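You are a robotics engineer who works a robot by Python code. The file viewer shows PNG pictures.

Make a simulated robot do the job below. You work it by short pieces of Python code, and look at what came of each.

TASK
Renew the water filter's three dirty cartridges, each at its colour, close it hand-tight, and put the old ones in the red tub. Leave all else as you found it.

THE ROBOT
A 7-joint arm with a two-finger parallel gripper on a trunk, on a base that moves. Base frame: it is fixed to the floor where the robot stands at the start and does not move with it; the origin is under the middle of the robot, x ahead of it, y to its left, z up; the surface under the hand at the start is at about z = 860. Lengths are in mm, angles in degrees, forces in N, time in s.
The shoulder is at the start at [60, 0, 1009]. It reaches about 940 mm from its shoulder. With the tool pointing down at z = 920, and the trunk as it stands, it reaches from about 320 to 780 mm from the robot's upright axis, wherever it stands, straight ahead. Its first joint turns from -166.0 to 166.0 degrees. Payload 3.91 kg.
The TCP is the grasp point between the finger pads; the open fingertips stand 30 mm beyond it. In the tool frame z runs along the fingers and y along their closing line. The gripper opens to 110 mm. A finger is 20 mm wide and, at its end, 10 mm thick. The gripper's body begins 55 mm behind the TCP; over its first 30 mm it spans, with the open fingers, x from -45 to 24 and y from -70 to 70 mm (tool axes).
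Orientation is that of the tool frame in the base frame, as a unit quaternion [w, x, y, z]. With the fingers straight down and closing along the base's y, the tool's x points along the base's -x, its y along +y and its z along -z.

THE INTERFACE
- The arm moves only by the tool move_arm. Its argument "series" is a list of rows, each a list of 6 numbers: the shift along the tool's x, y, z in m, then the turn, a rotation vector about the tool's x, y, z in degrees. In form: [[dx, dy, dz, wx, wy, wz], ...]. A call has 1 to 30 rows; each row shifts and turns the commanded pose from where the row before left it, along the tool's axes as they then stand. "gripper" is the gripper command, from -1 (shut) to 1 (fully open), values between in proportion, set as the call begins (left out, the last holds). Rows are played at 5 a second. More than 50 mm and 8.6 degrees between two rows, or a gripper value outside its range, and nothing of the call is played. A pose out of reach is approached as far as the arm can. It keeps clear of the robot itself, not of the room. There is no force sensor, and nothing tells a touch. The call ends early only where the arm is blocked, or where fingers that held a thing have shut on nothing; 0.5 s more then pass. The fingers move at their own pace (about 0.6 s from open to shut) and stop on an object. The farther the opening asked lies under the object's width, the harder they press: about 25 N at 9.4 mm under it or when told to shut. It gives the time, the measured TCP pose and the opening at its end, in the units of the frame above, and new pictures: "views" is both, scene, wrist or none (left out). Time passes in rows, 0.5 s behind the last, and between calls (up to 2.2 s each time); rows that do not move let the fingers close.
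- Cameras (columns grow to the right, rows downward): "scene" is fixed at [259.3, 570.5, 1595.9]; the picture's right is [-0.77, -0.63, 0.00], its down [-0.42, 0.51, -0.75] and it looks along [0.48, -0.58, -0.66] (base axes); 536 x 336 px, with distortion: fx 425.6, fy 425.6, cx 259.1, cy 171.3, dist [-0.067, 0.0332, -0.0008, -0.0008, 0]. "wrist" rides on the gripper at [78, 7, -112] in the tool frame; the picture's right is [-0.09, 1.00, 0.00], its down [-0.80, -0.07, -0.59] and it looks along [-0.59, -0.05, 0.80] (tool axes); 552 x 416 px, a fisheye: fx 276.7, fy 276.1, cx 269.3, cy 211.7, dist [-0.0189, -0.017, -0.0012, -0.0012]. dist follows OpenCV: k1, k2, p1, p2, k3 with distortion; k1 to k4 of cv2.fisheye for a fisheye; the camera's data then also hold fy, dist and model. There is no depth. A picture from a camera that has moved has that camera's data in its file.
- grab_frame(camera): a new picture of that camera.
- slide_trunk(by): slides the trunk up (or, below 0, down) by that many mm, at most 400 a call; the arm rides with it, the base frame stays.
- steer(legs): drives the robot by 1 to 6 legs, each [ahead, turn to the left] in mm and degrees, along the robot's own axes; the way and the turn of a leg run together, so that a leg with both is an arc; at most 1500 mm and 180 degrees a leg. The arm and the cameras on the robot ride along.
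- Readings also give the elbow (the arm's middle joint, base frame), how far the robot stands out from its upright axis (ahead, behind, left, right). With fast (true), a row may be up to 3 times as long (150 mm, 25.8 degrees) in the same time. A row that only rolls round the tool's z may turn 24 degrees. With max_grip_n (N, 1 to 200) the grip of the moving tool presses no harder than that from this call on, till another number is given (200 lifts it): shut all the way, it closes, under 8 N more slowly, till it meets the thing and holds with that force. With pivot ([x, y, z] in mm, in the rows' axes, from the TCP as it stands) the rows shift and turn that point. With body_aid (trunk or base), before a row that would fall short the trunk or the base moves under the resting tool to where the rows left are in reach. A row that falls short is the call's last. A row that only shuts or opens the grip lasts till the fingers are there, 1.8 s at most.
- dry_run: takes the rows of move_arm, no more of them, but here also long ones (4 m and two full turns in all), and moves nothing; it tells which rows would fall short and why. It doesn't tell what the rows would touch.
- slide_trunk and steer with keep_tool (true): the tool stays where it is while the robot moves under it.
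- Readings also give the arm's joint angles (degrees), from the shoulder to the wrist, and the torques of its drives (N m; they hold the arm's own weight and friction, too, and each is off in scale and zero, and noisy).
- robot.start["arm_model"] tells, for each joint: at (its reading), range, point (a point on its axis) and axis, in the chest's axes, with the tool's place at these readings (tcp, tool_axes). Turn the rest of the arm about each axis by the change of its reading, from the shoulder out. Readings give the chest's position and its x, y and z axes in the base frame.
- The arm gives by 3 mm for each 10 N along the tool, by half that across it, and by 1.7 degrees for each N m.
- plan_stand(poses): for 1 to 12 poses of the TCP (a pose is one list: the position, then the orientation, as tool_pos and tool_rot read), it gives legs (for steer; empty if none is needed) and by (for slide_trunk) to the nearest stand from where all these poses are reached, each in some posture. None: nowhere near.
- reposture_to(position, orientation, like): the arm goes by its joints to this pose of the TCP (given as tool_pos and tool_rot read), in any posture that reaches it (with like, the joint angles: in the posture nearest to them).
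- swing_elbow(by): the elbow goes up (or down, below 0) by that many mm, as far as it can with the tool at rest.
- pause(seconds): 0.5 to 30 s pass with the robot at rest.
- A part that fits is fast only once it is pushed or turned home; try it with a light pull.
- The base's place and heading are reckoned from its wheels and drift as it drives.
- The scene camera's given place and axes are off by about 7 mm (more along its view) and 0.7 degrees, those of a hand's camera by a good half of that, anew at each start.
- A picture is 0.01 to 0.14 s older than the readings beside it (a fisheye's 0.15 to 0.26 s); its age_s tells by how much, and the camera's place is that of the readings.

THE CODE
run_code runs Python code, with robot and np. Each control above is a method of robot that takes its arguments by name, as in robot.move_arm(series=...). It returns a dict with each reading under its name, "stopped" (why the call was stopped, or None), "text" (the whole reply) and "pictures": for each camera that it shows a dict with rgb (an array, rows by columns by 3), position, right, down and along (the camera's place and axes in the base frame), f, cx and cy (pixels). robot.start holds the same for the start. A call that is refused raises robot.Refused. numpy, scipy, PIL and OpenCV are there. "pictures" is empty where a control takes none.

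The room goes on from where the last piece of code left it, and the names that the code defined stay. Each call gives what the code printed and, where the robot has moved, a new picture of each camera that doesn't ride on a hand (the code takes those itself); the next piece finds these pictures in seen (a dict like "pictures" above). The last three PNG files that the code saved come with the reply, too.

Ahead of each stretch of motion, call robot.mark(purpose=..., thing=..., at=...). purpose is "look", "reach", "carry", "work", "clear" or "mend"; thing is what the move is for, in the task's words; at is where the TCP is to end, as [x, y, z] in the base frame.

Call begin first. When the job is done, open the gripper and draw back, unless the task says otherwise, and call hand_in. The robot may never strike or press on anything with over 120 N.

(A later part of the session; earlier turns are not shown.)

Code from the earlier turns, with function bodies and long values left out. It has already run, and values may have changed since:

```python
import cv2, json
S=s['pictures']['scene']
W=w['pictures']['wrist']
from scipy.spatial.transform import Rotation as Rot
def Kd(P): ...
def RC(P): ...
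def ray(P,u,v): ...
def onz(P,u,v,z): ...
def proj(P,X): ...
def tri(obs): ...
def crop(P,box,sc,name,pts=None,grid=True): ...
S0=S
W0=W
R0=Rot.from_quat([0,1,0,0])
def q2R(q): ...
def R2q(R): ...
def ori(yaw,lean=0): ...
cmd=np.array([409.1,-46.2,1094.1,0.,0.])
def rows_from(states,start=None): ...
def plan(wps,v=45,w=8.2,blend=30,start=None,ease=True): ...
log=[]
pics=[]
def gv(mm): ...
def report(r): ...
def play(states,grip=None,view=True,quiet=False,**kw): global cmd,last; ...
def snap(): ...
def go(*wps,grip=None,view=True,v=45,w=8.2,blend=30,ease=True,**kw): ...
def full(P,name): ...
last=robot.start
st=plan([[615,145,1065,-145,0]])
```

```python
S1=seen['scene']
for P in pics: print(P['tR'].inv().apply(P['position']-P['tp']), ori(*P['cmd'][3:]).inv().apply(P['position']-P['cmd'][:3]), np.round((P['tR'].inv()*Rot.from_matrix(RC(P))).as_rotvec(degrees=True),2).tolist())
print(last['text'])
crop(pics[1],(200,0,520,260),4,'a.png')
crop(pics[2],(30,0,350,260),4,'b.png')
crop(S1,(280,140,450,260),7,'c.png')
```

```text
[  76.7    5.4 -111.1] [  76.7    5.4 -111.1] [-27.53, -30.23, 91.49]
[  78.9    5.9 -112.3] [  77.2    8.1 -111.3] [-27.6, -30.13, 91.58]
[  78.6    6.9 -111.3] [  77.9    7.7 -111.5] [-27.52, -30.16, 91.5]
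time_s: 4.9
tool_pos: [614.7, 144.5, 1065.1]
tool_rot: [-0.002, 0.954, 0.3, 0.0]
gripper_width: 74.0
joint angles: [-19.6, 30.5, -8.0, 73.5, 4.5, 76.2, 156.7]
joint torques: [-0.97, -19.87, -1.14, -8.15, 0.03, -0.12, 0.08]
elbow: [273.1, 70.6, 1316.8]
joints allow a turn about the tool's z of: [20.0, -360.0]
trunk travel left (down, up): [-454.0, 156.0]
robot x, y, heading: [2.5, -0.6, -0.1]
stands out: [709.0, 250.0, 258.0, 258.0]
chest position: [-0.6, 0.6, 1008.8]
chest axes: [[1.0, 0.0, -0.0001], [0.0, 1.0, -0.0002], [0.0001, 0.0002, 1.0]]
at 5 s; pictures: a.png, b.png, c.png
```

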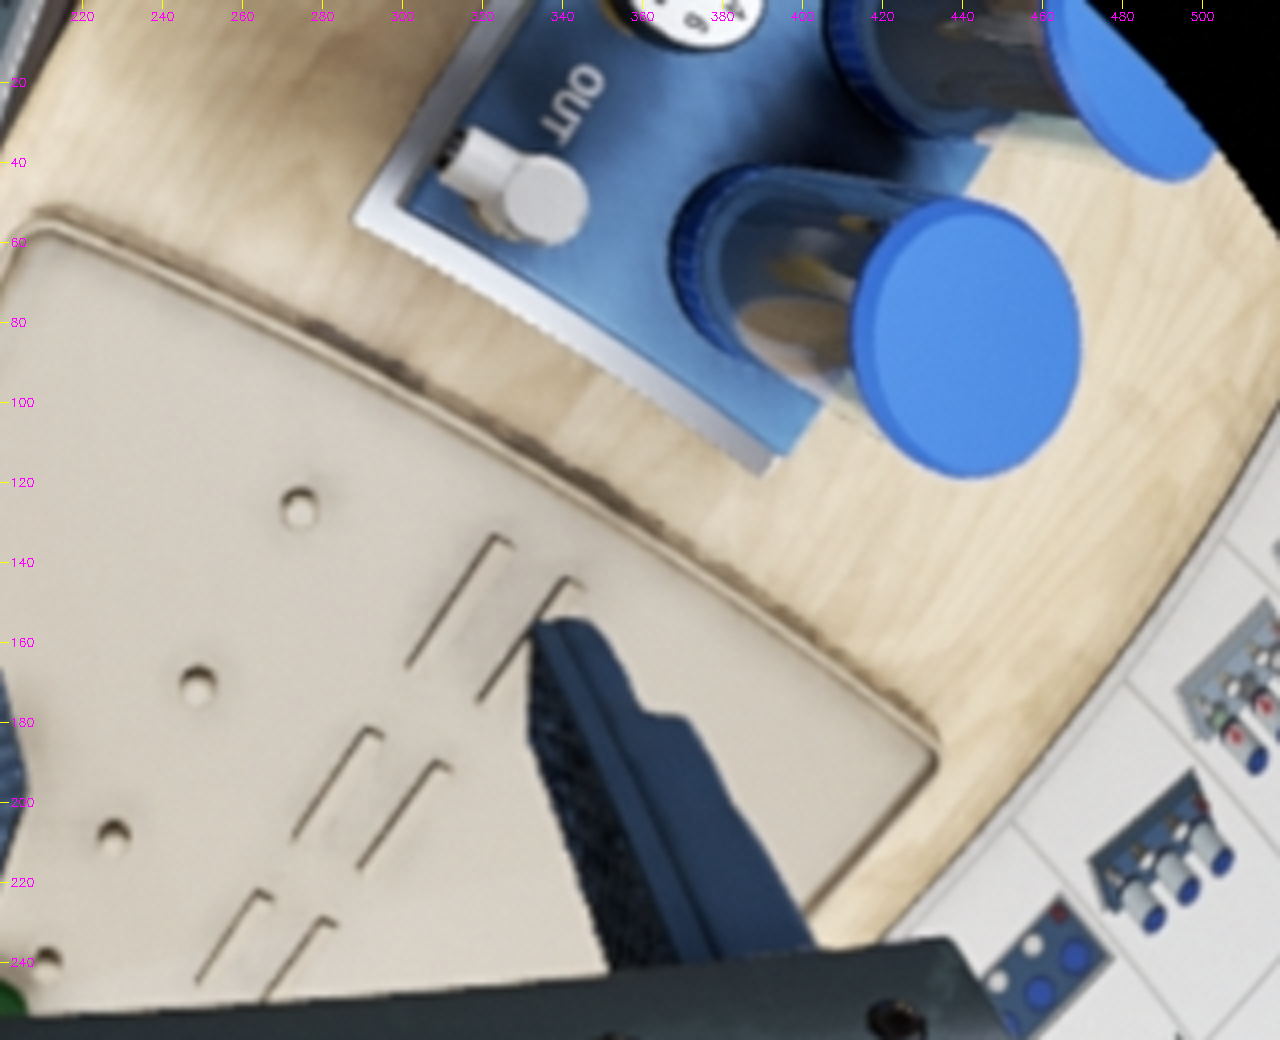

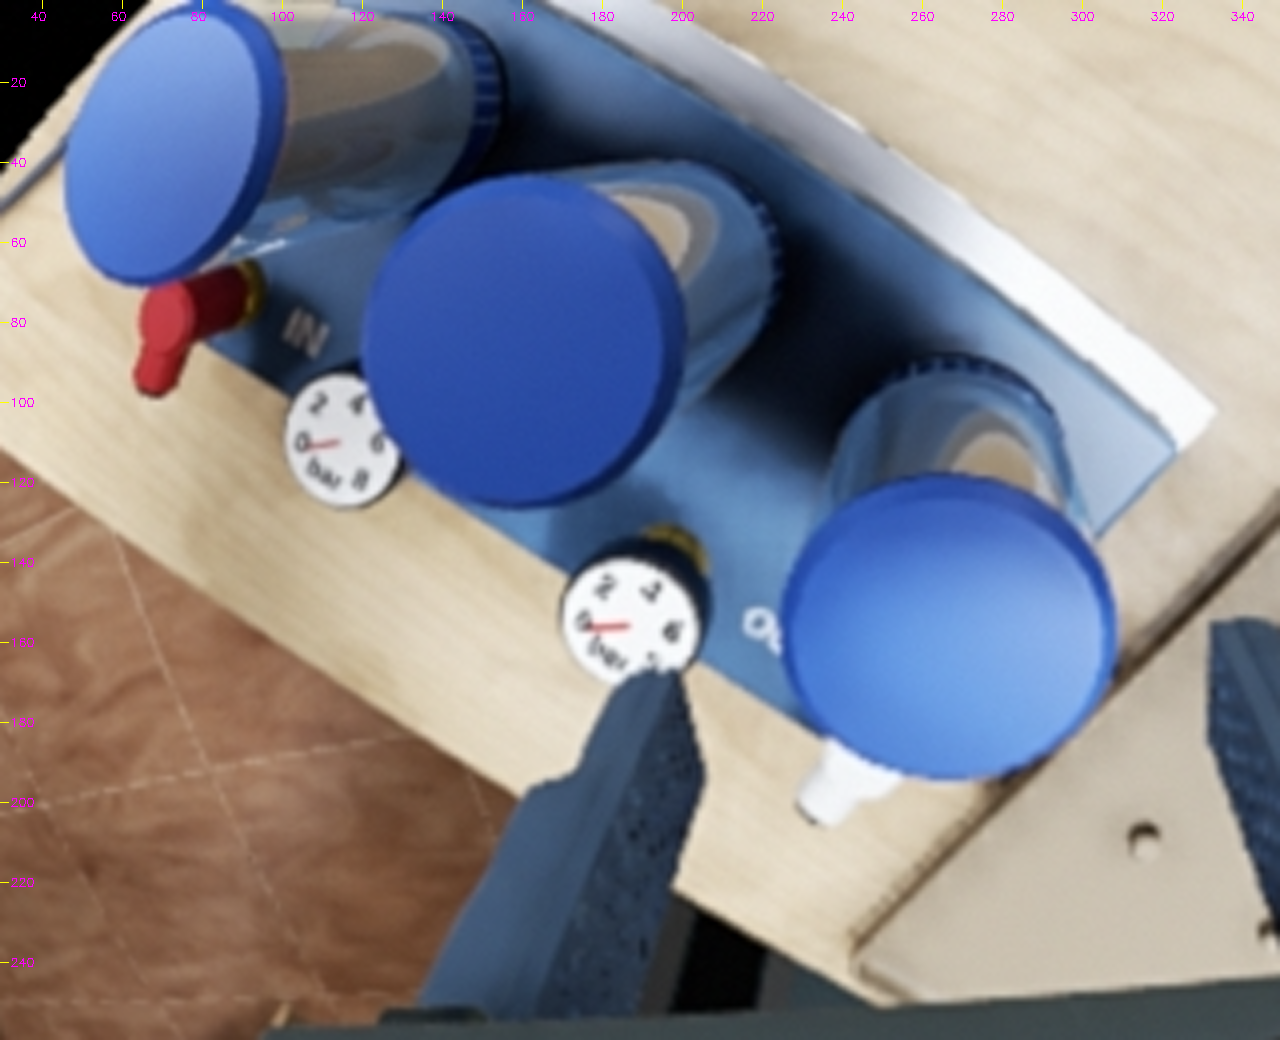

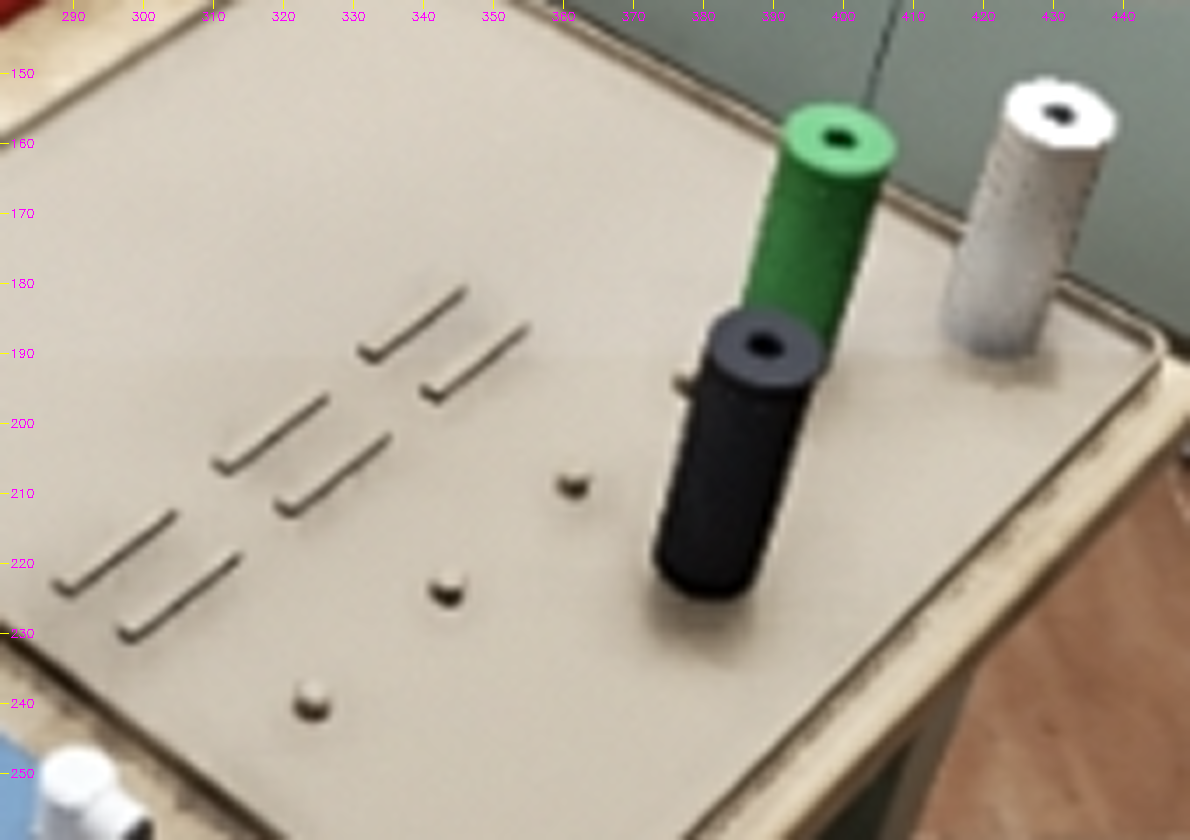

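```python
from scipy.optimize import least_squares
from scipy.ndimage import map_coordinates, gaussian_filter1d
CT=np.array([78,7,-111.8]);CR=Rot.from_rotvec([-27.55,-30.17,91.52],degrees=True)
def camrays(P,uv):
    Q=dict(P);Q['right'],Q['down'],Q['along']=np.eye(3)
    return np.array([ray(Q,u,v)[1] for u,v in uv])
def toolpose(P,usecmd=True):
    Rc=Rot.from_matrix(RC(P))*CR.inv()
    Rm=Rot.concatenate([Rc,P['tR']]).mean()
    p=(P['tp']+P['position']-Rm.apply(CT))/2
    if usecmd:
        Rm=Rot.concatenate([Rm,ori(*P['cmd'][3:])]).mean([.6,.4]);p=.6*p+.4*P['cmd'][:3]
    return p,Rm
cal=dict(w=np.zeros(6),s=np.zeros(6));dev={}
def campose(i,cw=None,cs=None,d=None):
    if i=='s':
        c=cal['s'] if cs is None else cs
        return S0['position']+c[:3],(Rot.from_rotvec(c[3:],degrees=True)*Rot.from_matrix(RC(S0))).as_matrix()
    P=pics[i];c=cal['w'] if cw is None else cw
    if d is None:d=dev.get(i%len(pics),np.zeros(6))
    if 'pose' not in P:P['pose']=toolpose(P)
    p,Rm=P['pose'];Rm=Rot.from_rotvec(d[3:],degrees=True)*Rm
    return p+d[:3]+Rm.apply(CT+c[:3]),(Rm*Rot.from_rotvec(c[3:],degrees=True)*CR).as_matrix()
def cam(i,img=None):
    Q=dict((img or S1) if i=='s' else pics[i]);o,M=campose(i);Q['position']=o;Q['right'],Q['down'],Q['along']=M.T;return Q
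def circ(c,r,n=60):
    a=np.linspace(0,2*np.pi,n,endpoint=False);return np.c_[c[0]+r*np.cos(a),c[1]+r*np.sin(a),np.full(n,c[2])]
def outline(Q,c,r,h=0,n=60):
    X=circ(c,r,n)
    near=((X-c)[:,:2]*(Q['position']-X)[:,:2]).sum(1)>0
    X[near,2]-=h
    T=X+np.c_[-(X-c)[:,1],(X-c)[:,0],np.zeros(n)]*.01
    uv=proj(Q,X);t=proj(Q,T)-uv;t/=np.linalg.norm(t,axis=1)[:,None]
    return uv,np.c_[t[:,1],-t[:,0]]
def edges(Q,uv,nn,rng=3,thr=8):
    im=Q['rgb'].astype(float);s=np.arange(-rng-1,rng+1.01,.2);out=[]
    for p,n in zip(uv,nn):
        q=p+s[:,None]*n
        if q.min()<0 or q[:,0].max()>im.shape[1]-1 or q[:,1].max()>im.shape[0]-1:continue
        pr=np.array([map_coordinates(im[...,k],[q[:,1],q[:,0]],order=1) for k in range(3)])
        g=np.linalg.norm(gaussian_filter1d(pr,3,axis=1,order=1,mode='nearest'),axis=0)*5
        k=5+np.argmax(g[5:-5])
        if g[k]>thr and 5<k<len(s)-6: out.append(q[k])
    return np.array(out).reshape(-1,2)
def silres(o,D,c,r,h):
    t0=(c[2]-o[2])/D[:,2];t1=(c[2]-h-o[2])/D[:,2]
    t=((c[:2]-o[:2])*D[:,:2]).sum(1)/(D[:,:2]**2).sum(1);t=np.clip(t,t0,t1)
    return (np.linalg.norm(o[:2]+t[:,None]*D[:,:2]-c[:2],axis=1)-r)/t
pobs=[('peg4',0,316.3,175),('peg4',1,274.3,127.3),('peg4',2,315.8,210.3),('peg4','s',324.2,238.6),
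('peg3',0,266,172.5),('peg3',1,248.6,171.8),('peg3','s',343.7,222.6),('peg2',1,227.5,209.8),('peg2','s',361.5,207.4),('peg2',0,215,171.6),
('fl1',1,287,53.5),('fl1','s',309,272),('fl2',1,389.8,118),('fl2',2,333.5,101.8),
('g1',0,486.5,209),('g1',2,115,109.2),('g1','s',229,298.7),('g2',0,447.8,206.3),('g2',2,187,155.3),('g2','s',265,269.8),
('wel',1,335.6,49.3),('wel','s',290.6,250.2),('red',0,508,209.3),('red',2,70.8,78.5),('red','s',197.7,324.5),
('cw',0,63.3,167.6),('cw','s',430.8,155.8),('cg',0,113.8,199.5),('cg','s',399.4,159.2),('cb',0,193.5,169.2),('cb','s',388.8,188.8)]
X3={}
for n in set(o[0] for o in pobs): X3[n]=tri([(cam(o[1]),o[2],o[3]) for o in pobs if o[0]==n])[0]
X3['H3']=tri([(cam('s'),256.4,213.8),(cam(1),443,84),(cam(2),266.5,159)])[0]
X3['H2']=tri([(cam('s'),220.7,239),(cam(2),157,86)])[0]
X3['H1']=tri([(cam('s'),180.7,267.5),(cam(2),69,36),(cam(0),502.5,267.5)])[0]
print(X3)
shape={'H':[28.,5.]}
def bundle(cobs,verbose=True):
    names=sorted(set(o[0] for o in pobs)|set(o[0] for o in cobs));ids=sorted(set(o[1] for o in pobs+cobs)-{'s'});sh=sorted(set(o[0][0] for o in cobs))
    x0=np.r_[cal['w'],cal['s'],np.concatenate([X3[n] for n in names]),np.concatenate([dev.get(i,np.zeros(6)) for i in ids]),[v for k in sh for v in shape[k]]]
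    pr=[camrays(S0 if o[1]=='s' else pics[o[1]],[o[2:4]])[0] for o in pobs]
    cr=[camrays(S0 if o[1]=='s' else pics[o[1]],o[2]) for o in cobs]
    def un(x):
        a=12+3*len(names);b=a+6*len(ids)
        return x[:6],x[6:12],dict(zip(names,x[12:a].reshape(-1,3))),dict(zip(ids,x[a:b].reshape(-1,6))),dict(zip(sh,x[b:].reshape(-1,2)))
    def rob(r,k=1.5): return np.sign(r)*k*np.sqrt(np.log1p((r/k)**2))
    def f(x,show=False):
        cw,cs,X,dv,s=un(x);C={i:campose(i,cw,cs,dv[i]) for i in ids};C['s']=campose('s',cw,cs)
        R=[cw[:3]/2.5,cw[3:]/.3,cs[:3]/6,cs[3:]/.5]+[np.r_[d[:3]/.5,d[3:]/.1] for d in dv.values()]+[[(s[k][1]-shape[k][1])/(1 if shape[k][1]>.5 else .01)] for k in sh]
        R.append([(X['cw'][2]-X['cb'][2])/.3,(X['cg'][2]-X['cb'][2])/.3,(X['peg4'][2]-X['peg3'][2])/.3,(X['peg2'][2]-X['peg3'][2])/.3])
        if 'H1' in X:R.append(np.r_[(X['H1']+X['H3']-2*X['H2'])/.3,(X['H1'][2]-X['H3'][2])/.3])
        for o,r in zip(pobs,pr):
            p,M=C[o[1]];d=(X[o[0]]-p)@M;e=(d/np.linalg.norm(d)-r)*(425 if o[1]=='s' else 276);R.append(rob(e/.5))
            if show and np.linalg.norm(e)>.9:print(o,e)
        for o,r in zip(cobs,cr):
            p,M=C[o[1]];e=silres(p,r@M.T,X[o[0]],*s[o[0][0]])*(425 if o[1]=='s' else 276);R.append(rob(e/.4)*min(1,(10/len(e))**.5))
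            if show:print(o[0],o[1],len(e),'%.2f %.2f'%(np.median(e),np.median(abs(e))),end=' | ')
        return np.concatenate(R)
    r=least_squares(f,x0);cw,cs,X,dv,s=un(r.x);cal['w']=cw;cal['s']=cs;X3.update(X);dev.update(dv)
    sd=un(np.sqrt(np.diag(np.linalg.pinv(r.jac.T@r.jac))))
    if verbose:
        f(r.x,True);print();print('cal',np.round(cw,2).tolist(),sd[0],np.round(cs,2).tolist(),s)
        for n in names:print(n,X[n],sd[2][n])
    shape.update({k:list(v) for k,v in s.items()})
def getc(lst,rng=3):
    out=[]
    for n,i in lst:
        Q=cam(i);e=edges(Q,*outline(Q,X3[n],*shape[n[0]]),rng)
        if len(e)>5:out.append((n,i,e))
    return out
L=[('H1',0),('H3',1),('H1',2),('H2',2),('H3',2),('H1','s'),('H2','s'),('H3','s')]
cobs=getc(L,5);bundle(cobs,False);cobs=getc(L,2);bundle(cobs)
crop(pics[2],(30,0,350,260),4,'b.png',np.vstack([o[2] for o in cobs if o[1]==2]))
```

```text
{'fl1': array([504.3, 103.9, 865.7]), 'g1': array([559.7, 287.7, 934.3]), 'red': array([569.5, 357.4, 930.5]), 'g2': array([547.7, 198.4, 934. ]), 'peg3': array([514.7, -59.3, 865.9]), 'cb': array([ 462.4, -134.8,  947. ]), 'cg': array([ 497.8, -268. ,  929.8]), 'peg4': array([522.5,  12.9, 869.2]), 'fl2': array([656.2,  80.5, 857.6]), 'cw': array([ 449.4, -374.2,  897.1]), 'wel': array([538.9, 127.2, 931.7]), 'peg2': array([ 505.2, -128.9,  867.1]), 'H3': array([ 611. ,  143.9, 1001.5]), 'H2': array([ 623.4,  234.2, 1003.3]), 'H1': array([ 634.1,  323.6, 1001.4])}
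('peg4', 2, 315.8, 210.3) [ 1.3  0.3 -0.2]
('peg2', 1, 227.5, 209.8) [1.  0.6 0.2]
('g1', 0, 486.5, 209) [-0.1  1.3  0.1]
('g2', 's', 265, 269.8) [ 0.1  1.2 -0.3]
('red', 0, 508, 209.3) [-0.1  1.9  0.1]
H1 0 46 0.81 1.20 | H3 1 60 -0.22 0.25 | H1 2 46 0.05 0.23 | H2 2 57 0.21 0.22 | H3 2 55 0.06 0.38 | H1 s 60 -0.18 0.21 | H2 s 59 -0.11 0.19 | H3 s 49 -0.05 0.17 | 
cal [-2.5, 1.12, 2.16, -0.11, 0.22, -0.24] [1.1 1.  2.4 0.1 0.1 0.2] [-5.89, 7.46, 12.59, 0.29, -0.24, -0.92] {'H': array([29.3,  1.8])}
H1 [ 635.3  320.3 1001.6] [1.3 1.8 2.8]
H2 [ 622.5  231.  1001.7] [1.  1.3 2.8]
H3 [ 609.8  141.6 1001.8] [0.7 0.9 2.8]
cb [ 450.4 -124.8  962.2] [1.4 1.5 3.9]
cg [ 475.4 -234.8  962.2] [1.8 2.7 3.9]
cw [ 421.3 -295.3  962.2] [1.7 3.3 3.9]
fl1 [503.1 102.3 860.8] [1.  1.1 4. ]
fl2 [656.6  80.8 859.8] [0.9 0.9 3.7]
g1 [559.5 286.1 933. ] [1.3 1.7 3.2]
g2 [546.1 196.7 931.6] [1.  1.2 3.1]
peg2 [ 502.5 -128.4  866.9] [1.1 1.1 3.4]
peg3 [511.8 -58.5 866.9] [0.9 0.8 3.4]
peg4 [521.7  11.4 866.8] [0.7 0.7 3.4]
red [570.2 356.1 929.7] [1.5 2.1 3.2]
wel [537.  126.1 931.7] [1.  1.  3.5]
at 5 s; pictures: b.png
```

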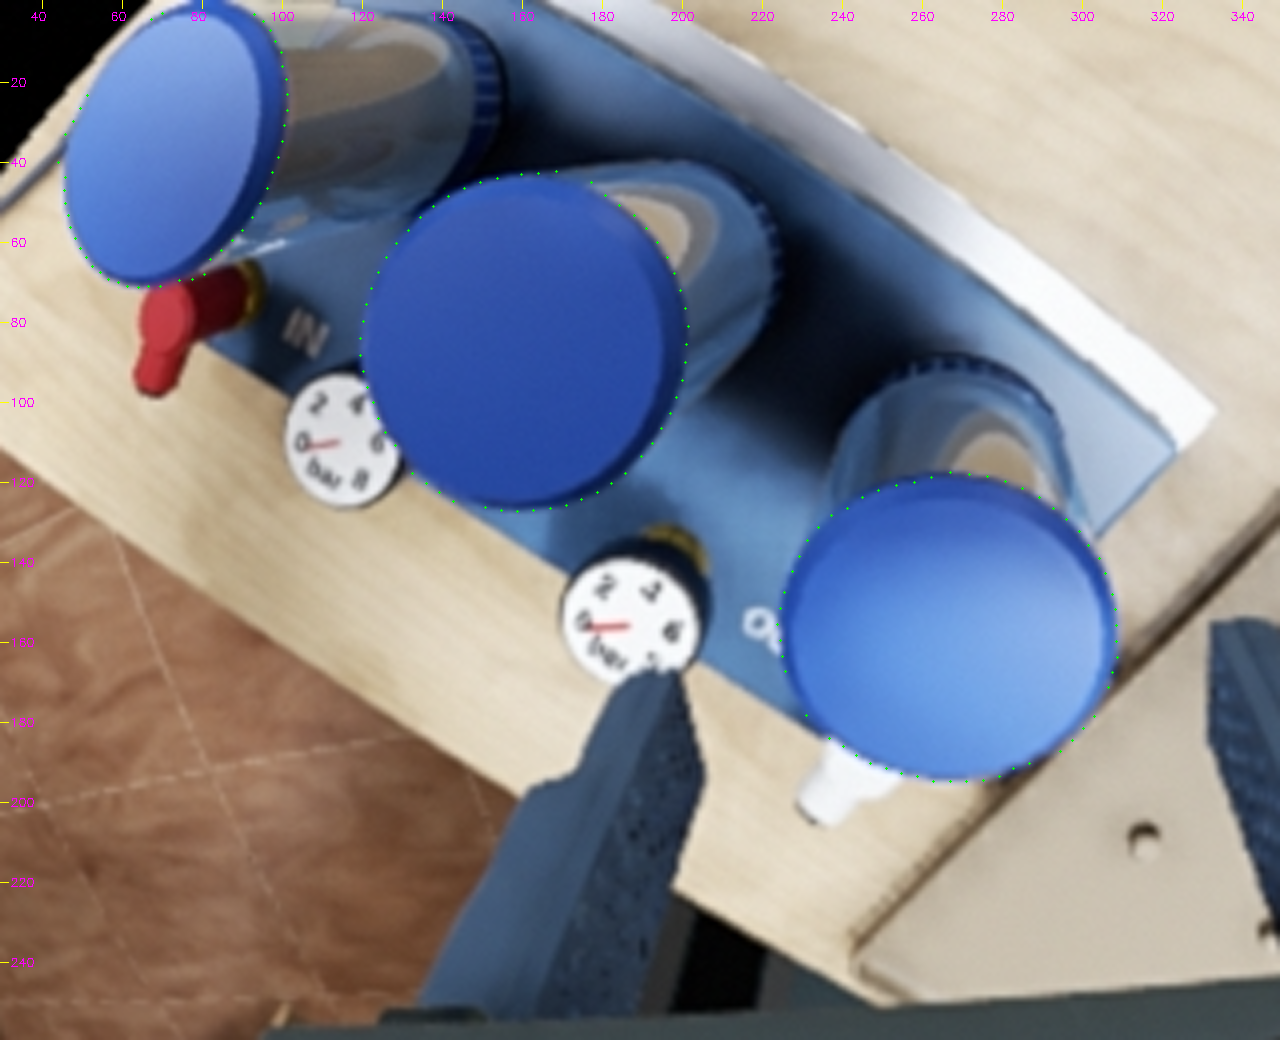

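```python
def toolcam(i):
    Q=dict(pics[i]);Q['position']=CT+cal['w'][:3];Q['right'],Q['down'],Q['along']=(Rot.from_rotvec(cal['w'][3:],degrees=True)*CR).as_matrix().T;return Q
Q=toolcam(1)
for u,v in [(333,155),(346,155),(360,177),(370,178),(403,236),(370,240),(198,167),(186,168),(173,193),(162,196),(135,251)]:
    o,r=ray(Q,u,v);print((u,v),o+r*(10-o[0])/r[0])
print(proj(Q,[[10,37,30],[-10,37,30],[10,-37,30],[-10,-37,30],[10,47,30],[10,-47,30]]))
crop(pics[1],(130,140,410,260),5,'a.png',proj(Q,[[10,37,30],[-10,37,30],[10,-37,30],[-10,-37,30],[10,47,30],[10,-47,30],[10,37,0],[-10,37,0],[10,-37,0],[-10,-37,0]]))
```

```text
(333, 155) [10.  38.4 29.7]
(346, 155) [10.  45.9 29. ]
(360, 177) [10.  46.7  3.4]
(370, 178) [10.  51.5  2. ]
(403, 236) [ 10.   51.6 -40.6]
(370, 240) [ 10.   38.2 -41. ]
(198, 167) [ 10.  -37.9  27.8]
(186, 168) [ 10.  -45.3  28.2]
(173, 193) [ 10.  -45.1   1.3]
(162, 196) [ 10.  -50.7  -0.5]
(135, 251) [ 10.  -49.9 -39.8]
[[330.4 154.9]
 [329.5 185.3]
 [200.3 165.1]
 [207.1 194.2]
 [347.5 154.2]
 [184.1 166.9]]
at 5 s; pictures: a.png
```

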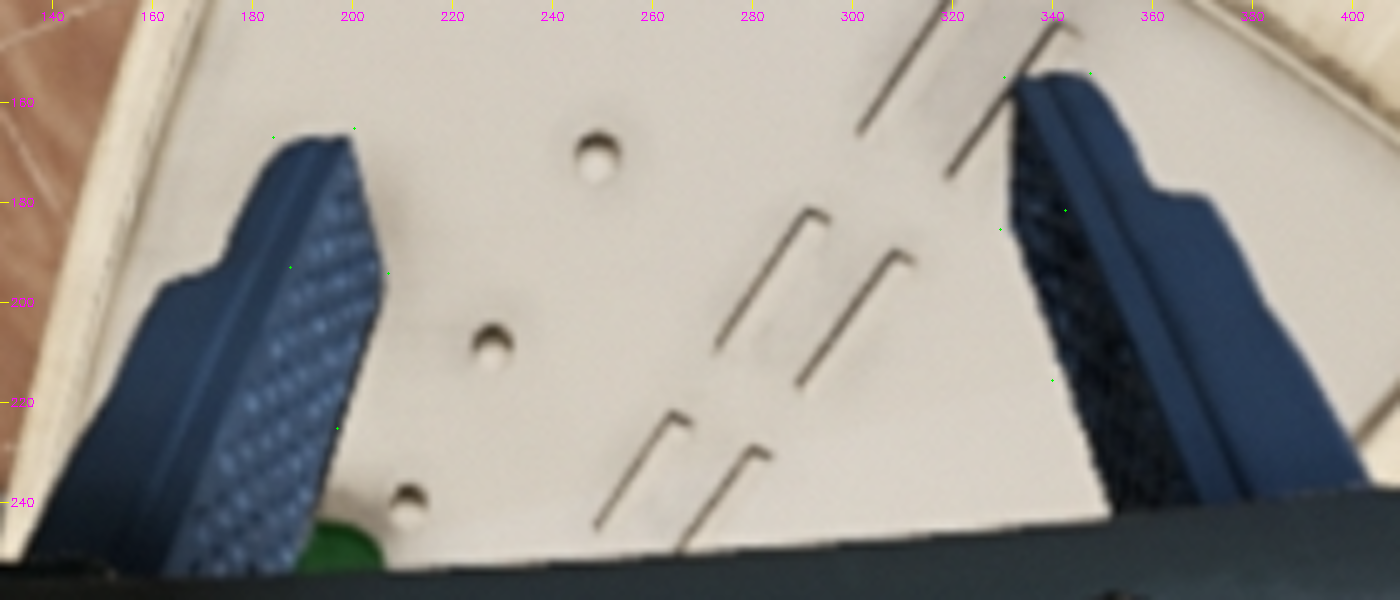

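```python
robot.mark(purpose='reach',thing='filter housing of the green stage',at=[609.8,141.6,994])
go([609.8,141.6,1040,-150,0],[609.8,141.6,994,-150,0],v=25,blend=12)
play([cmd.copy()],grip=0)
full(pics[-2],'a.png');full(pics[-1],'b.png')
```

```text
t 6.5 cmd [ 609.8  141.6  994.  -150.     0. ] dp [-0.7 -1.9 -1. ] dr [0.19, 0.17, 0.02] w 74.0 j7 160.3 tq [-0.55, -20.38, -1.37, -7.93, 0.03, -0.02, 0.03] 
t 7.8 cmd [ 609.8  141.6  994.  -150.     0. ] dp [-1.  -0.4  0.1] dr [0.19, 0.17, 0.02] w 58.4 j7 160.3 tq [0.39, -19.52, -2.08, -8.83, -0.21, -0.03, 0.01]
at 8 s; pictures: scene, a.png, b.png
```

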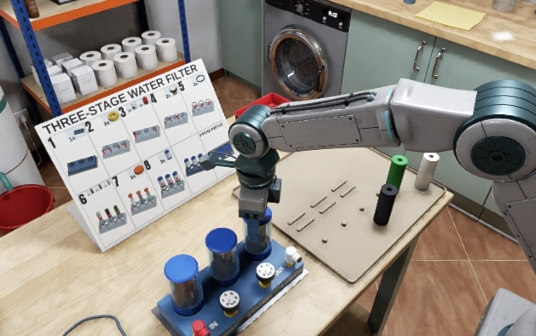

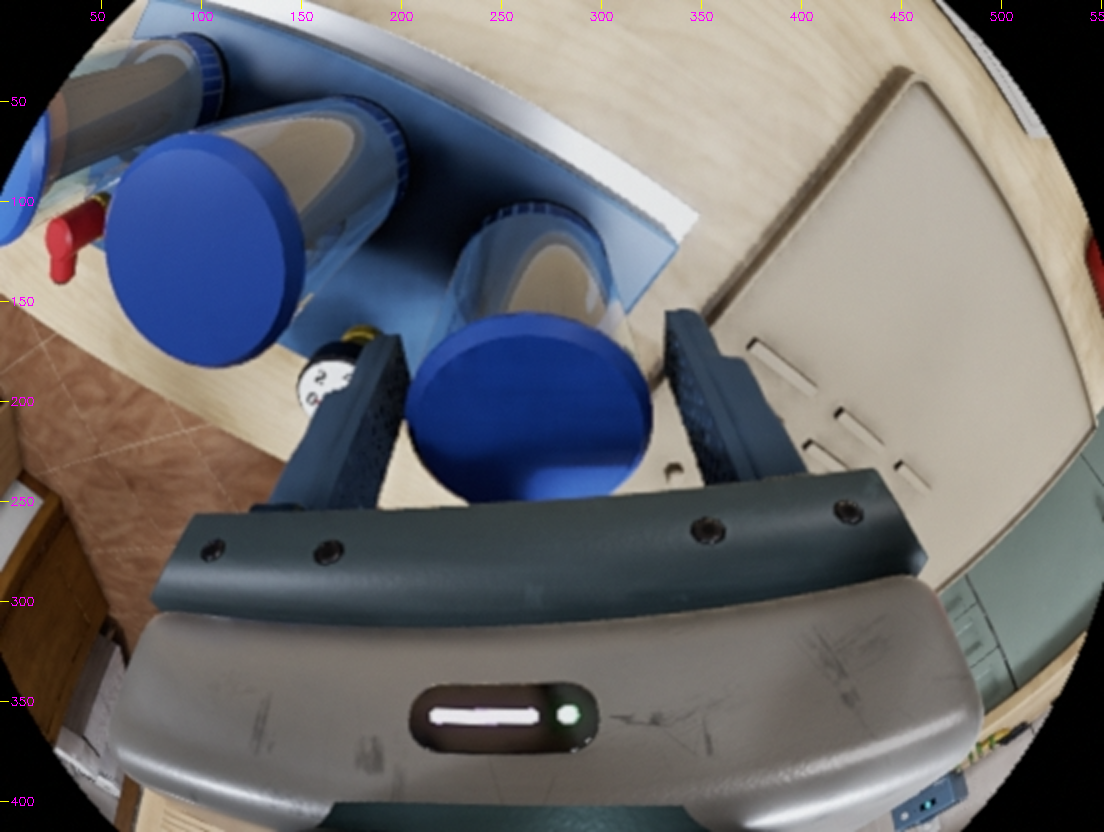

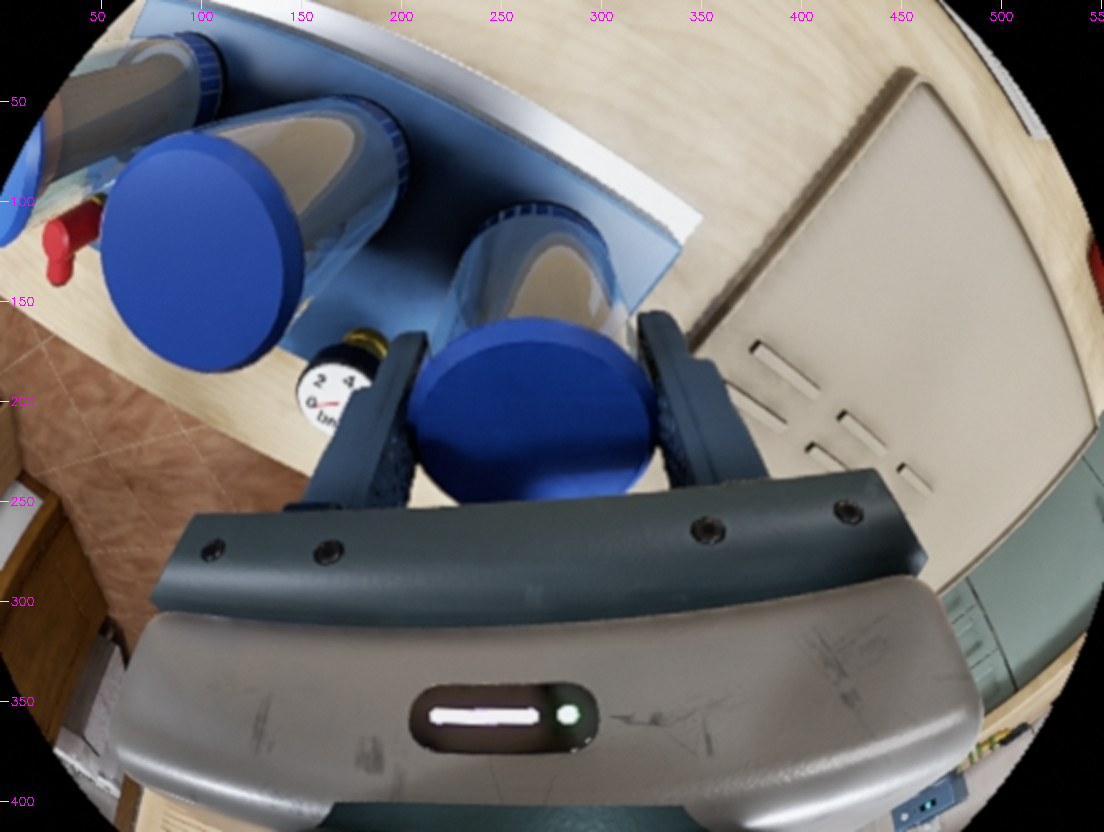

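```python
import time
def snap():
    for k in range(8):
        g=robot.grab_frame(camera='wrist')
        if k>=3:break
    P=g['pictures']['wrist'];P['tp']=np.array(last['tool_pos']);P['tR']=q2R(last['tool_rot']);P['cmd']=cmd.copy();P['w']=last['gripper_width'];P['taken']=g['taken'];P['text']=g['text'];pics.append(P);return P
def fitc(i,c,r,h=0,fix='z',rngs=(6,3,2),img=None,mask=None,n=80):
    Q=cam(i,img);c=np.array(c,float)
    for rng in rngs:
        e=edges(Q,*outline(Q,c,r,h,n),rng)
        if mask is not None:e=e[mask(e)]
        D=camrays(Q,e)@RC(Q).T
        def mk(x): return (np.r_[x[:2],c[2]],x[2]) if fix=='z' else (x[:3],r) if fix=='r' else (np.r_[x[:2],c[2]],r)
        x0=np.r_[c[:2],r] if fix=='z' else c if fix=='r' else c[:2]
        s=least_squares(lambda x:silres(Q['position'],D,*mk(x),h)*Q['f'],x0,loss='cauchy',f_scale=.5);c,r=mk(s.x)
    return c,round(float(r),2),round(float(np.median(abs(s.fun))),2),e
P=snap();print(P['taken'],P['text'])
top=lambda e:e[:,1]<(268-e[:,0]*.075)
print(fitc(-1,X3['H3'],29.6,2,'r',mask=top)[:3],fitc(-1,X3['H2'],29.6,2,'r')[:3])
robot.mark(purpose='work',thing='unscrew the filter housing of the green stage',at=[609.8,141.6,997])
go([609.8,141.6,994.1,-135,0],w=8,ease=False,view=False)
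go([609.8,141.6,994.8,-60,0],w=8.5,ease=False)
print(fitc(-1,X3['H3'],29.6,2,'r',mask=top)[:3],pics[-1]['taken'])
full(pics[-1],'b.png')
```

```text
taken
(array([ 607.5,  140. , 1001.4]), 29.6, 0.32) (array([ 618.9,  230.2, 1001.7]), 29.6, 0.24)
t 8.6 cmd [ 609.8  141.6  994.1 -135.     0. ] dp [-1.2 -0.1  0.1] dr [0.17, 0.19, -0.23] w 58.4 j7 146.8 tq [0.69, -21.0, -2.34, -8.91, -0.66, -0.44, 0.09] 
t 10.7 cmd [609.8 141.6 994.8 -60.    0. ] dp [-2.2  1.7  0.2] dr [-0.1, 0.06, -0.0] w 58.4 j7 79.2 tq [1.27, -20.71, -0.46, -10.83, -0.62, -1.26, 0.08] 
(array([ 609.8,  140. , 1002.1]), 29.6, 0.4)
at 11 s; pictures: scene, b.png
```

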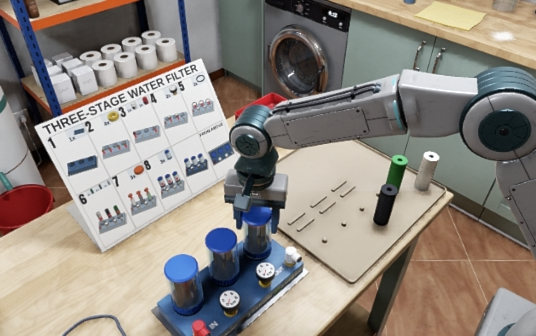

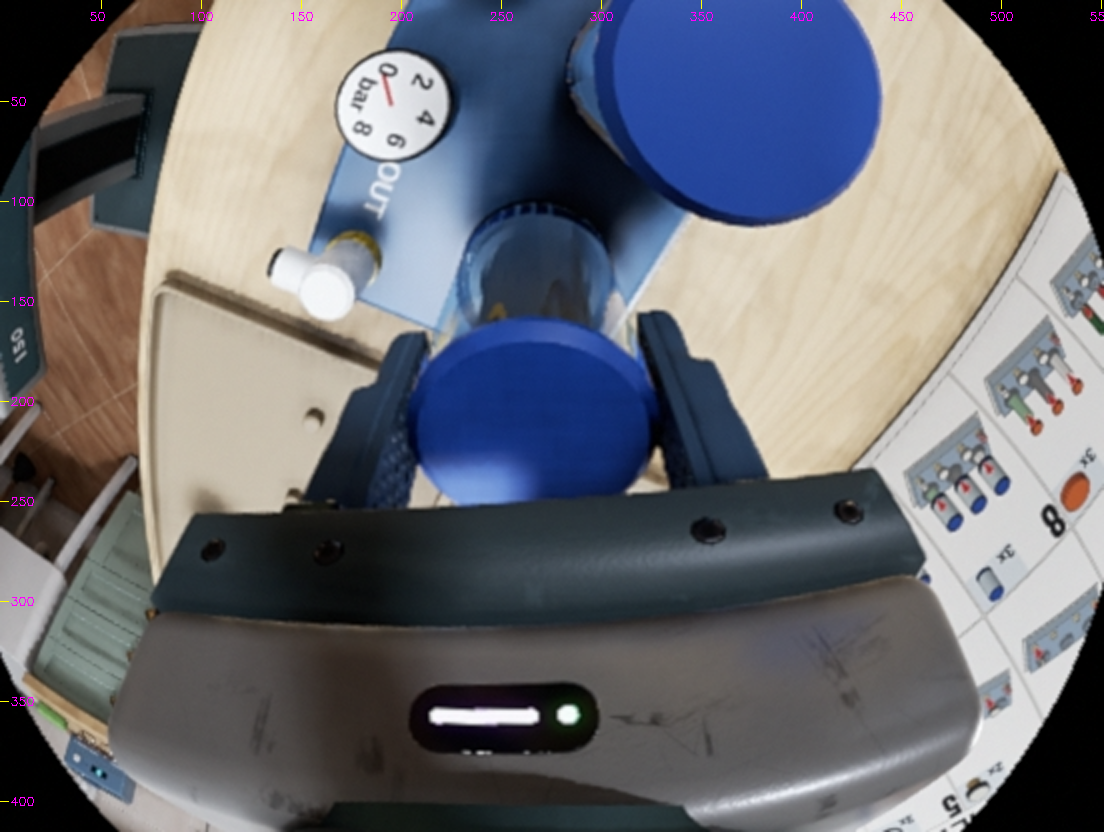

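```python
def snap():
    g=robot.grab_frame(camera='wrist')
    P=g['pictures']['wrist'];P['tp']=np.array(last['tool_pos']);P['tR']=q2R(last['tool_rot']);P['cmd']=cmd.copy();P['w']=last['gripper_width'];P['r']=last;pics.append(P);return P
P=snap();print(len(pics)-1,P['position'],pics[-2]['position'],np.abs(P['rgb'].astype(float)-pics[-2]['rgb']).mean(),P['age_s'])
am=robot.start['arm_model']
def fk(r):
    Rm=Rot.identity();t=np.zeros(3)
    for j in range(7):
        Rj=Rot.from_rotvec(np.array(am['axis'][j])*(r['joint angles'][j]-am['at'][j]),degrees=True);p=np.array(am['point'][j])
        t=t+Rm.apply(p-Rj.apply(p));Rm=Rm*Rj
    A=np.array(r['chest axes']).T
    return A@(t+Rm.apply(am['tcp']))+r['chest position']
for c,r in log: print(np.array(r['tool_pos'])-c[:3],fk(r)-c[:3],r['chest position'])
for P in pics: print(P['tp']-P['cmd'][:3],toolpose(P,False)[0]*2-P['tp']-P['cmd'][:3],np.round((Rot.from_matrix(RC(P))*CR.inv()*ori(*P['cmd'][3:]).inv()).as_rotvec(degrees=True),2).tolist())
crop(pics[6],(60,0,260,260),5,'a.png');crop(pics[5],(290,60,480,260),5,'b.png');crop(pics[5],(10,80,210,240),5,'c.png')
```

```text
7 [ 575.2  212.5 1104.9] [ 575.2  212.5 1104.9] 3.5783049981419546 0.234
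[ 2.2 -0.5 -1.2] [ 0.1  0.2 -0.9] [-0.6, 0.6, 1008.8]
[-0.3 -0.5  0.1] [-0.7  0.8  0.9] [-0.6, 0.6, 1008.8]
[-0.7 -1.9 -1. ] [-1.4 -0.9  0.1] [-0.5, 0.7, 1008.8]
[-1.  -0.4  0.1] [-1.6  0.5 -0. ] [-0.9, 0.8, 1008.8]
[-1.2 -0.1  0.1] [-2.   1.3  0.2] [-0.8, 0.8, 1008.7]
[-2.2  1.7  0.2] [-3.2  0.5 -0.5] [-1.2, 0.8, 1009.3]
[0. 0. 0.] [ 1.3 -1.7 -0.7] [-0.06, -0.02, 0.0]
[ 2.2 -0.5 -1.2] [ 0.9 -0.2 -0.6] [0.05, 0.19, -0.06]
[-0.3 -0.5  0.1] [ 0.1 -0.1 -0.4] [0.24, 0.06, -0.07]
[-0.7 -1.9 -1. ] [-0.4 -1.  -0.6] [0.23, 0.07, 0.1]
[-1.  -0.4  0.1] [ 0.3 -0.4 -0.1] [0.14, 0.1, -0.05]
[-1.  -0.4  0.1] [ 0.3 -0.4 -0.1] [0.14, 0.1, -0.05]
[-2.2  1.7  0.2] [-1.8 -0.5 -1.5] [-0.23, 0.06, -0.12]
[-2.2  1.7  0.2] [-1.8 -0.5 -1.5] [-0.23, 0.06, -0.12]
at 11 s; pictures: a.png, b.png, c.png
```

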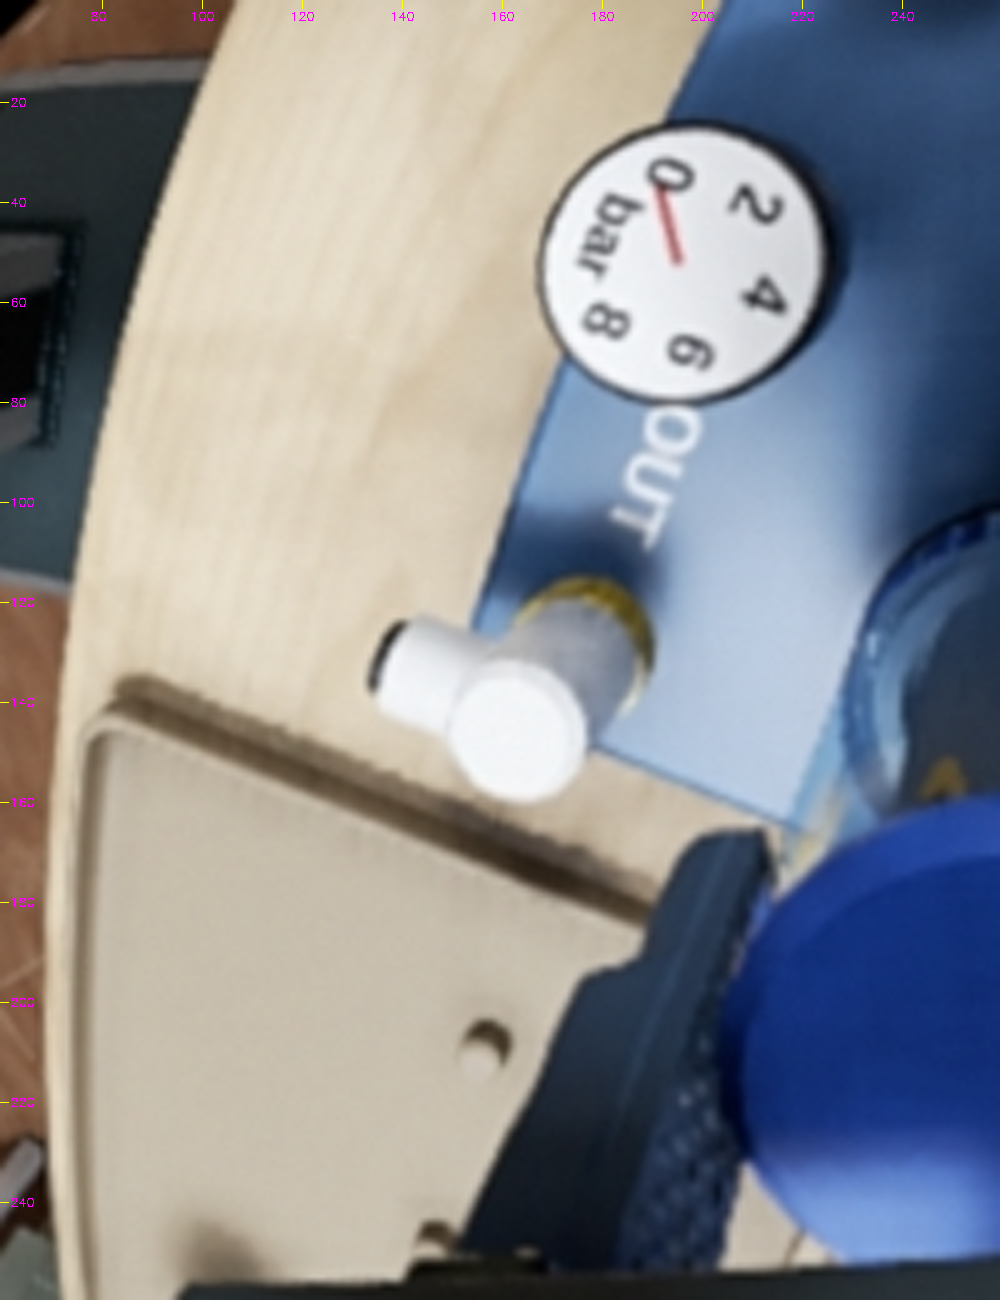

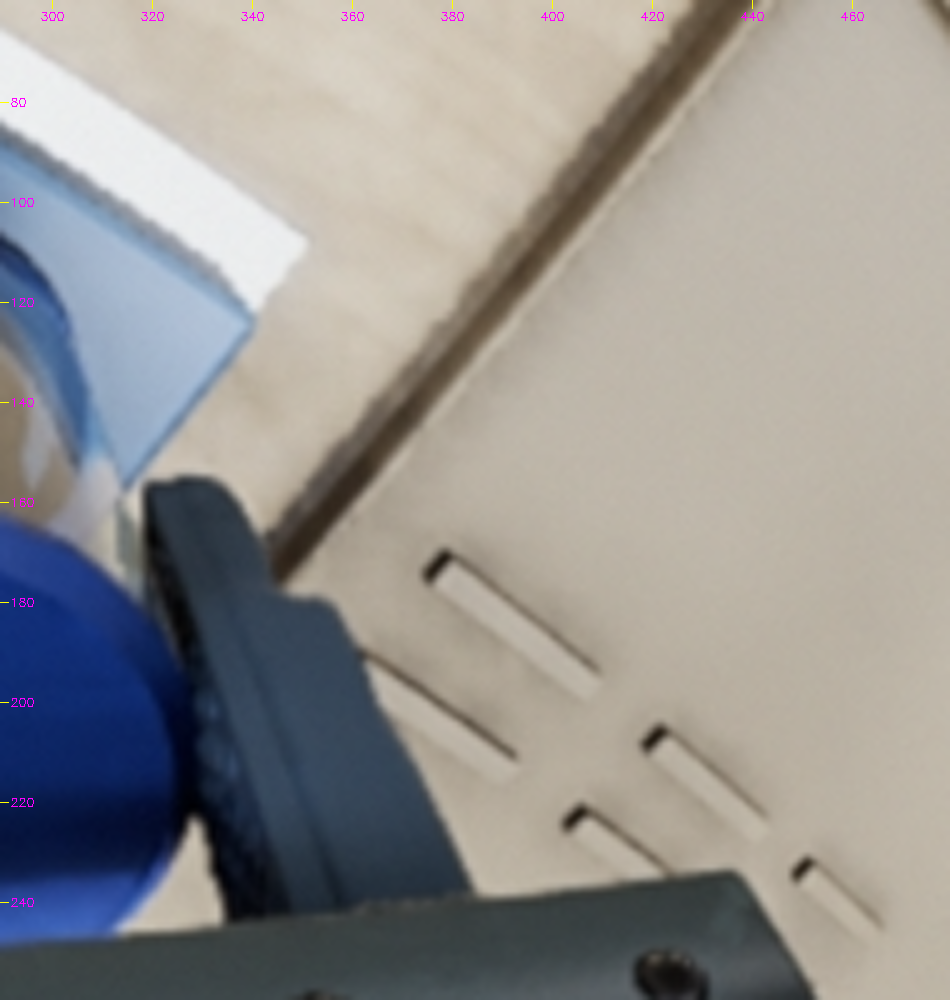

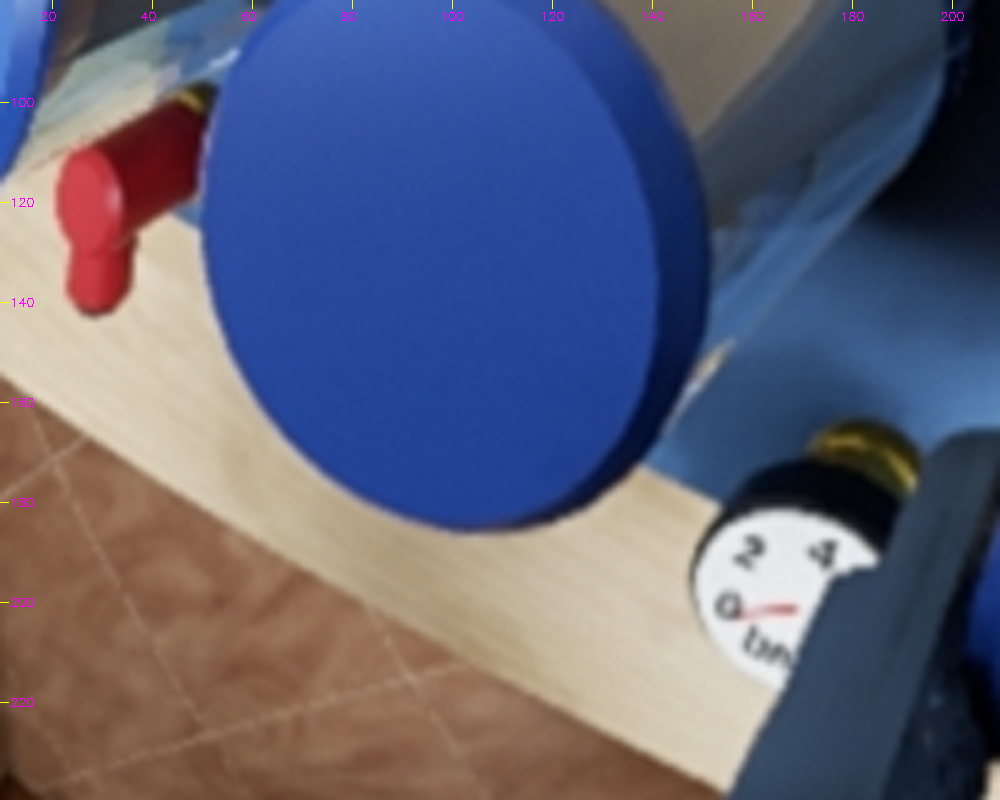

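```python
def flow(a,b,pts):
    g=[cv2.cvtColor(p['rgb'],cv2.COLOR_RGB2GRAY) for p in (a,b)];p=np.float32(pts).reshape(-1,1,2)
    return (cv2.calcOpticalFlowPyrLK(*g,p,None,winSize=(25,25))[0]-p)[:,0]
print(flow(pics[6],pics[7],[(195,52),(156,210),(527,260)]),flow(pics[4],pics[5],[(168,201),(351,108)]))
def tcp_for(C,z,yaw,e,lean=0):
    d=ori(yaw,lean).apply([e[0],e[1],0]);return np.array([C[0]-d[0],C[1]-d[1],z,yaw,lean])
def screw(C,e,z1,yaw1,step=20):
    st=plan([[cmd[0],cmd[1],z1,yaw1,0]],w=step)
    off=cmd[:2]-tcp_for(C,0,cmd[3],e)[:2];out=[]
    for k,s in enumerate(st):
        t=tcp_for(C,s[2],s[3],e);t[:2]+=off*max(0,1-(k+1)/min(3,len(st)));out.append(t)
    return np.array(out)
C3=np.array([608.2,140.9]);e=(-1.3,0)
try: play(screw(C3,e,996.3,55,20))
except robot.Refused as ex: print(ex);play(screw(C3,e,996.3,55,8.4))
full(pics[-1],'a.png')
```

```text
[[ 0.   0.1]
 [-0.1 -0. ]
 [-0.   0. ]] [[-0.  -0. ]
 [-0.2 -0. ]]
t 12.6 cmd [607.5 139.8 996.3  55.    0. ] dp [ 0.1 -0.3  0.1] dr [0.06, -0.36, -0.13] w 58.4 j7 -25.0 tq [-0.44, -20.28, 3.47, -8.8, -0.17, -0.3, 0.03]
at 13 s; pictures: scene, a.png
```

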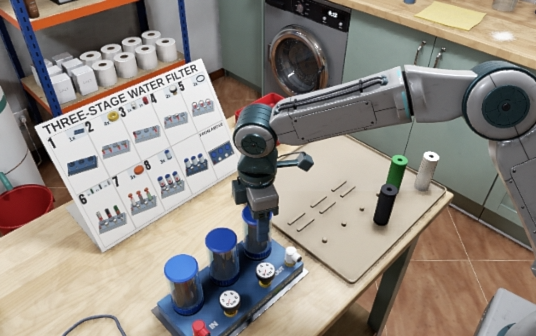

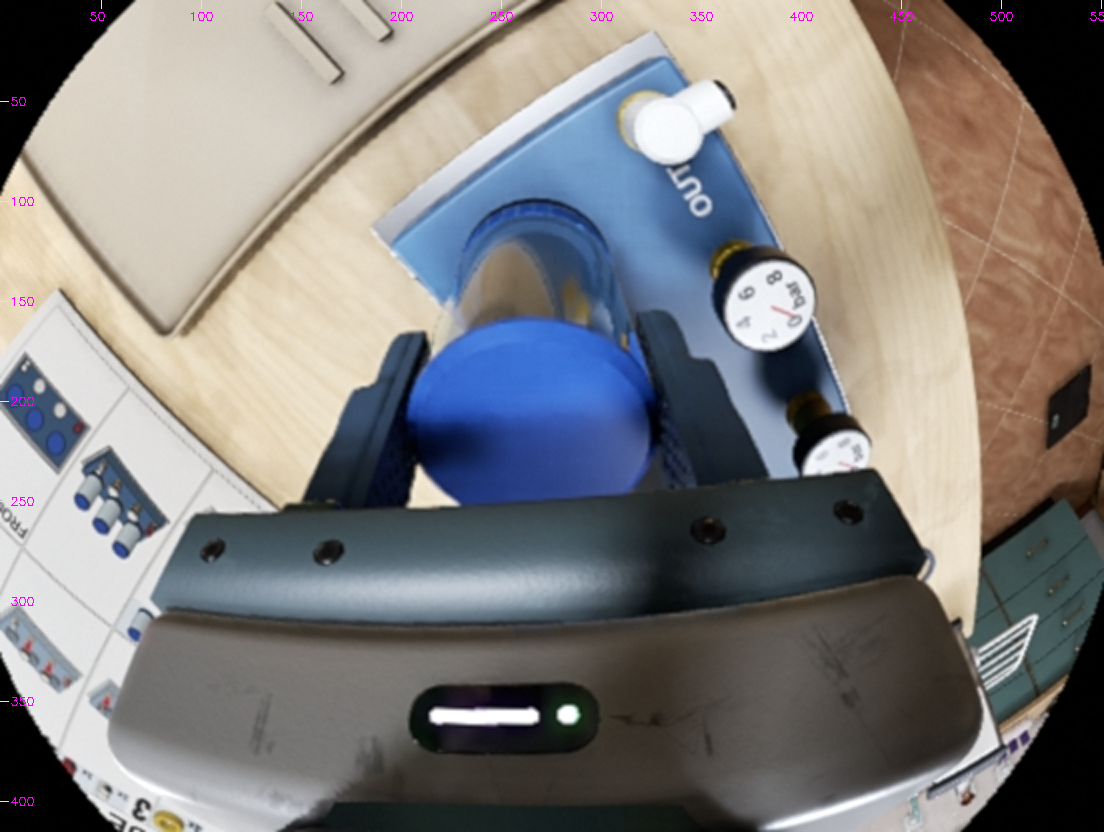

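```python
print(proj(cam(6),[X3['g2'],X3['wel'],X3['peg4']]),'obs (195.3,52) (163,146.5) (156,212)')
print(last['text'])
play(screw(C3,e,999.5,185,20))
print(last['text'])
full(pics[-1],'a.png')
```

```text
[[210.5  41.2]
 [162.6 133.8]
 [146.6 199.5]] obs (195.3,52) (163,146.5) (156,212)
time_s: 12.6
tool_pos: [607.6, 139.5, 996.4]
tool_rot: [0.003, -0.461, 0.888, -0.001]
gripper_width: 58.4
joint angles: [8.9, 35.6, 35.7, 83.3, -21.6, 67.8, -25.0]
joint torques: [-0.44, -20.28, 3.47, -8.8, -0.17, -0.3, 0.03]
elbow: [307.7, -14.6, 1299.5]
joints allow a turn about the tool's z of: [250.0, -170.0]
trunk travel left (down, up): [-454.0, 156.0]
robot x, y, heading: [2.5, -0.6, -0.1]
stands out: [667.0, 250.0, 258.0, 258.0]
chest position: [0.4, 0.7, 1008.5]
chest axes: [[1.0, 0.0, -0.0002], [0.0, 1.0, -0.0001], [0.0002, 0.0001, 1.0]]
t 14.7 cmd [609.5 141.  999.5 185.    0. ] dp [-0.5 -0.4 -1.8] dr [0.12, -0.11, 0.04] w 58.4 j7 -141.6 tq [-1.54, -23.66, 9.22, -9.37, 0.23, -0.28, 0.06] 
time_s: 14.7
tool_pos: [609.0, 140.6, 997.7]
tool_rot: [-0.001, 0.999, 0.044, 0.001]
gripper_width: 58.4
joint angles: [22.6, 46.9, 63.8, 82.6, -42.2, 76.5, -141.6]
joint torques: [-1.54, -23.66, 9.22, -9.37, 0.23, -0.28, 0.06]
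elbow: [338.5, -79.9, 1255.5]
joints allow a turn about the tool's z of: [360.0, -40.0]
trunk travel left (down, up): [-454.0, 156.0]
robot x, y, heading: [2.5, -0.6, -0.1]
stands out: [712.0, 250.0, 258.0, 258.0]
chest position: [0.9, 0.6, 1008.8]
chest axes: [[1.0, -0.0002, -0.0008], [0.0002, 1.0, 0.0], [0.0008, 0.0, 1.0]]
at 15 s; pictures: scene, a.png
```

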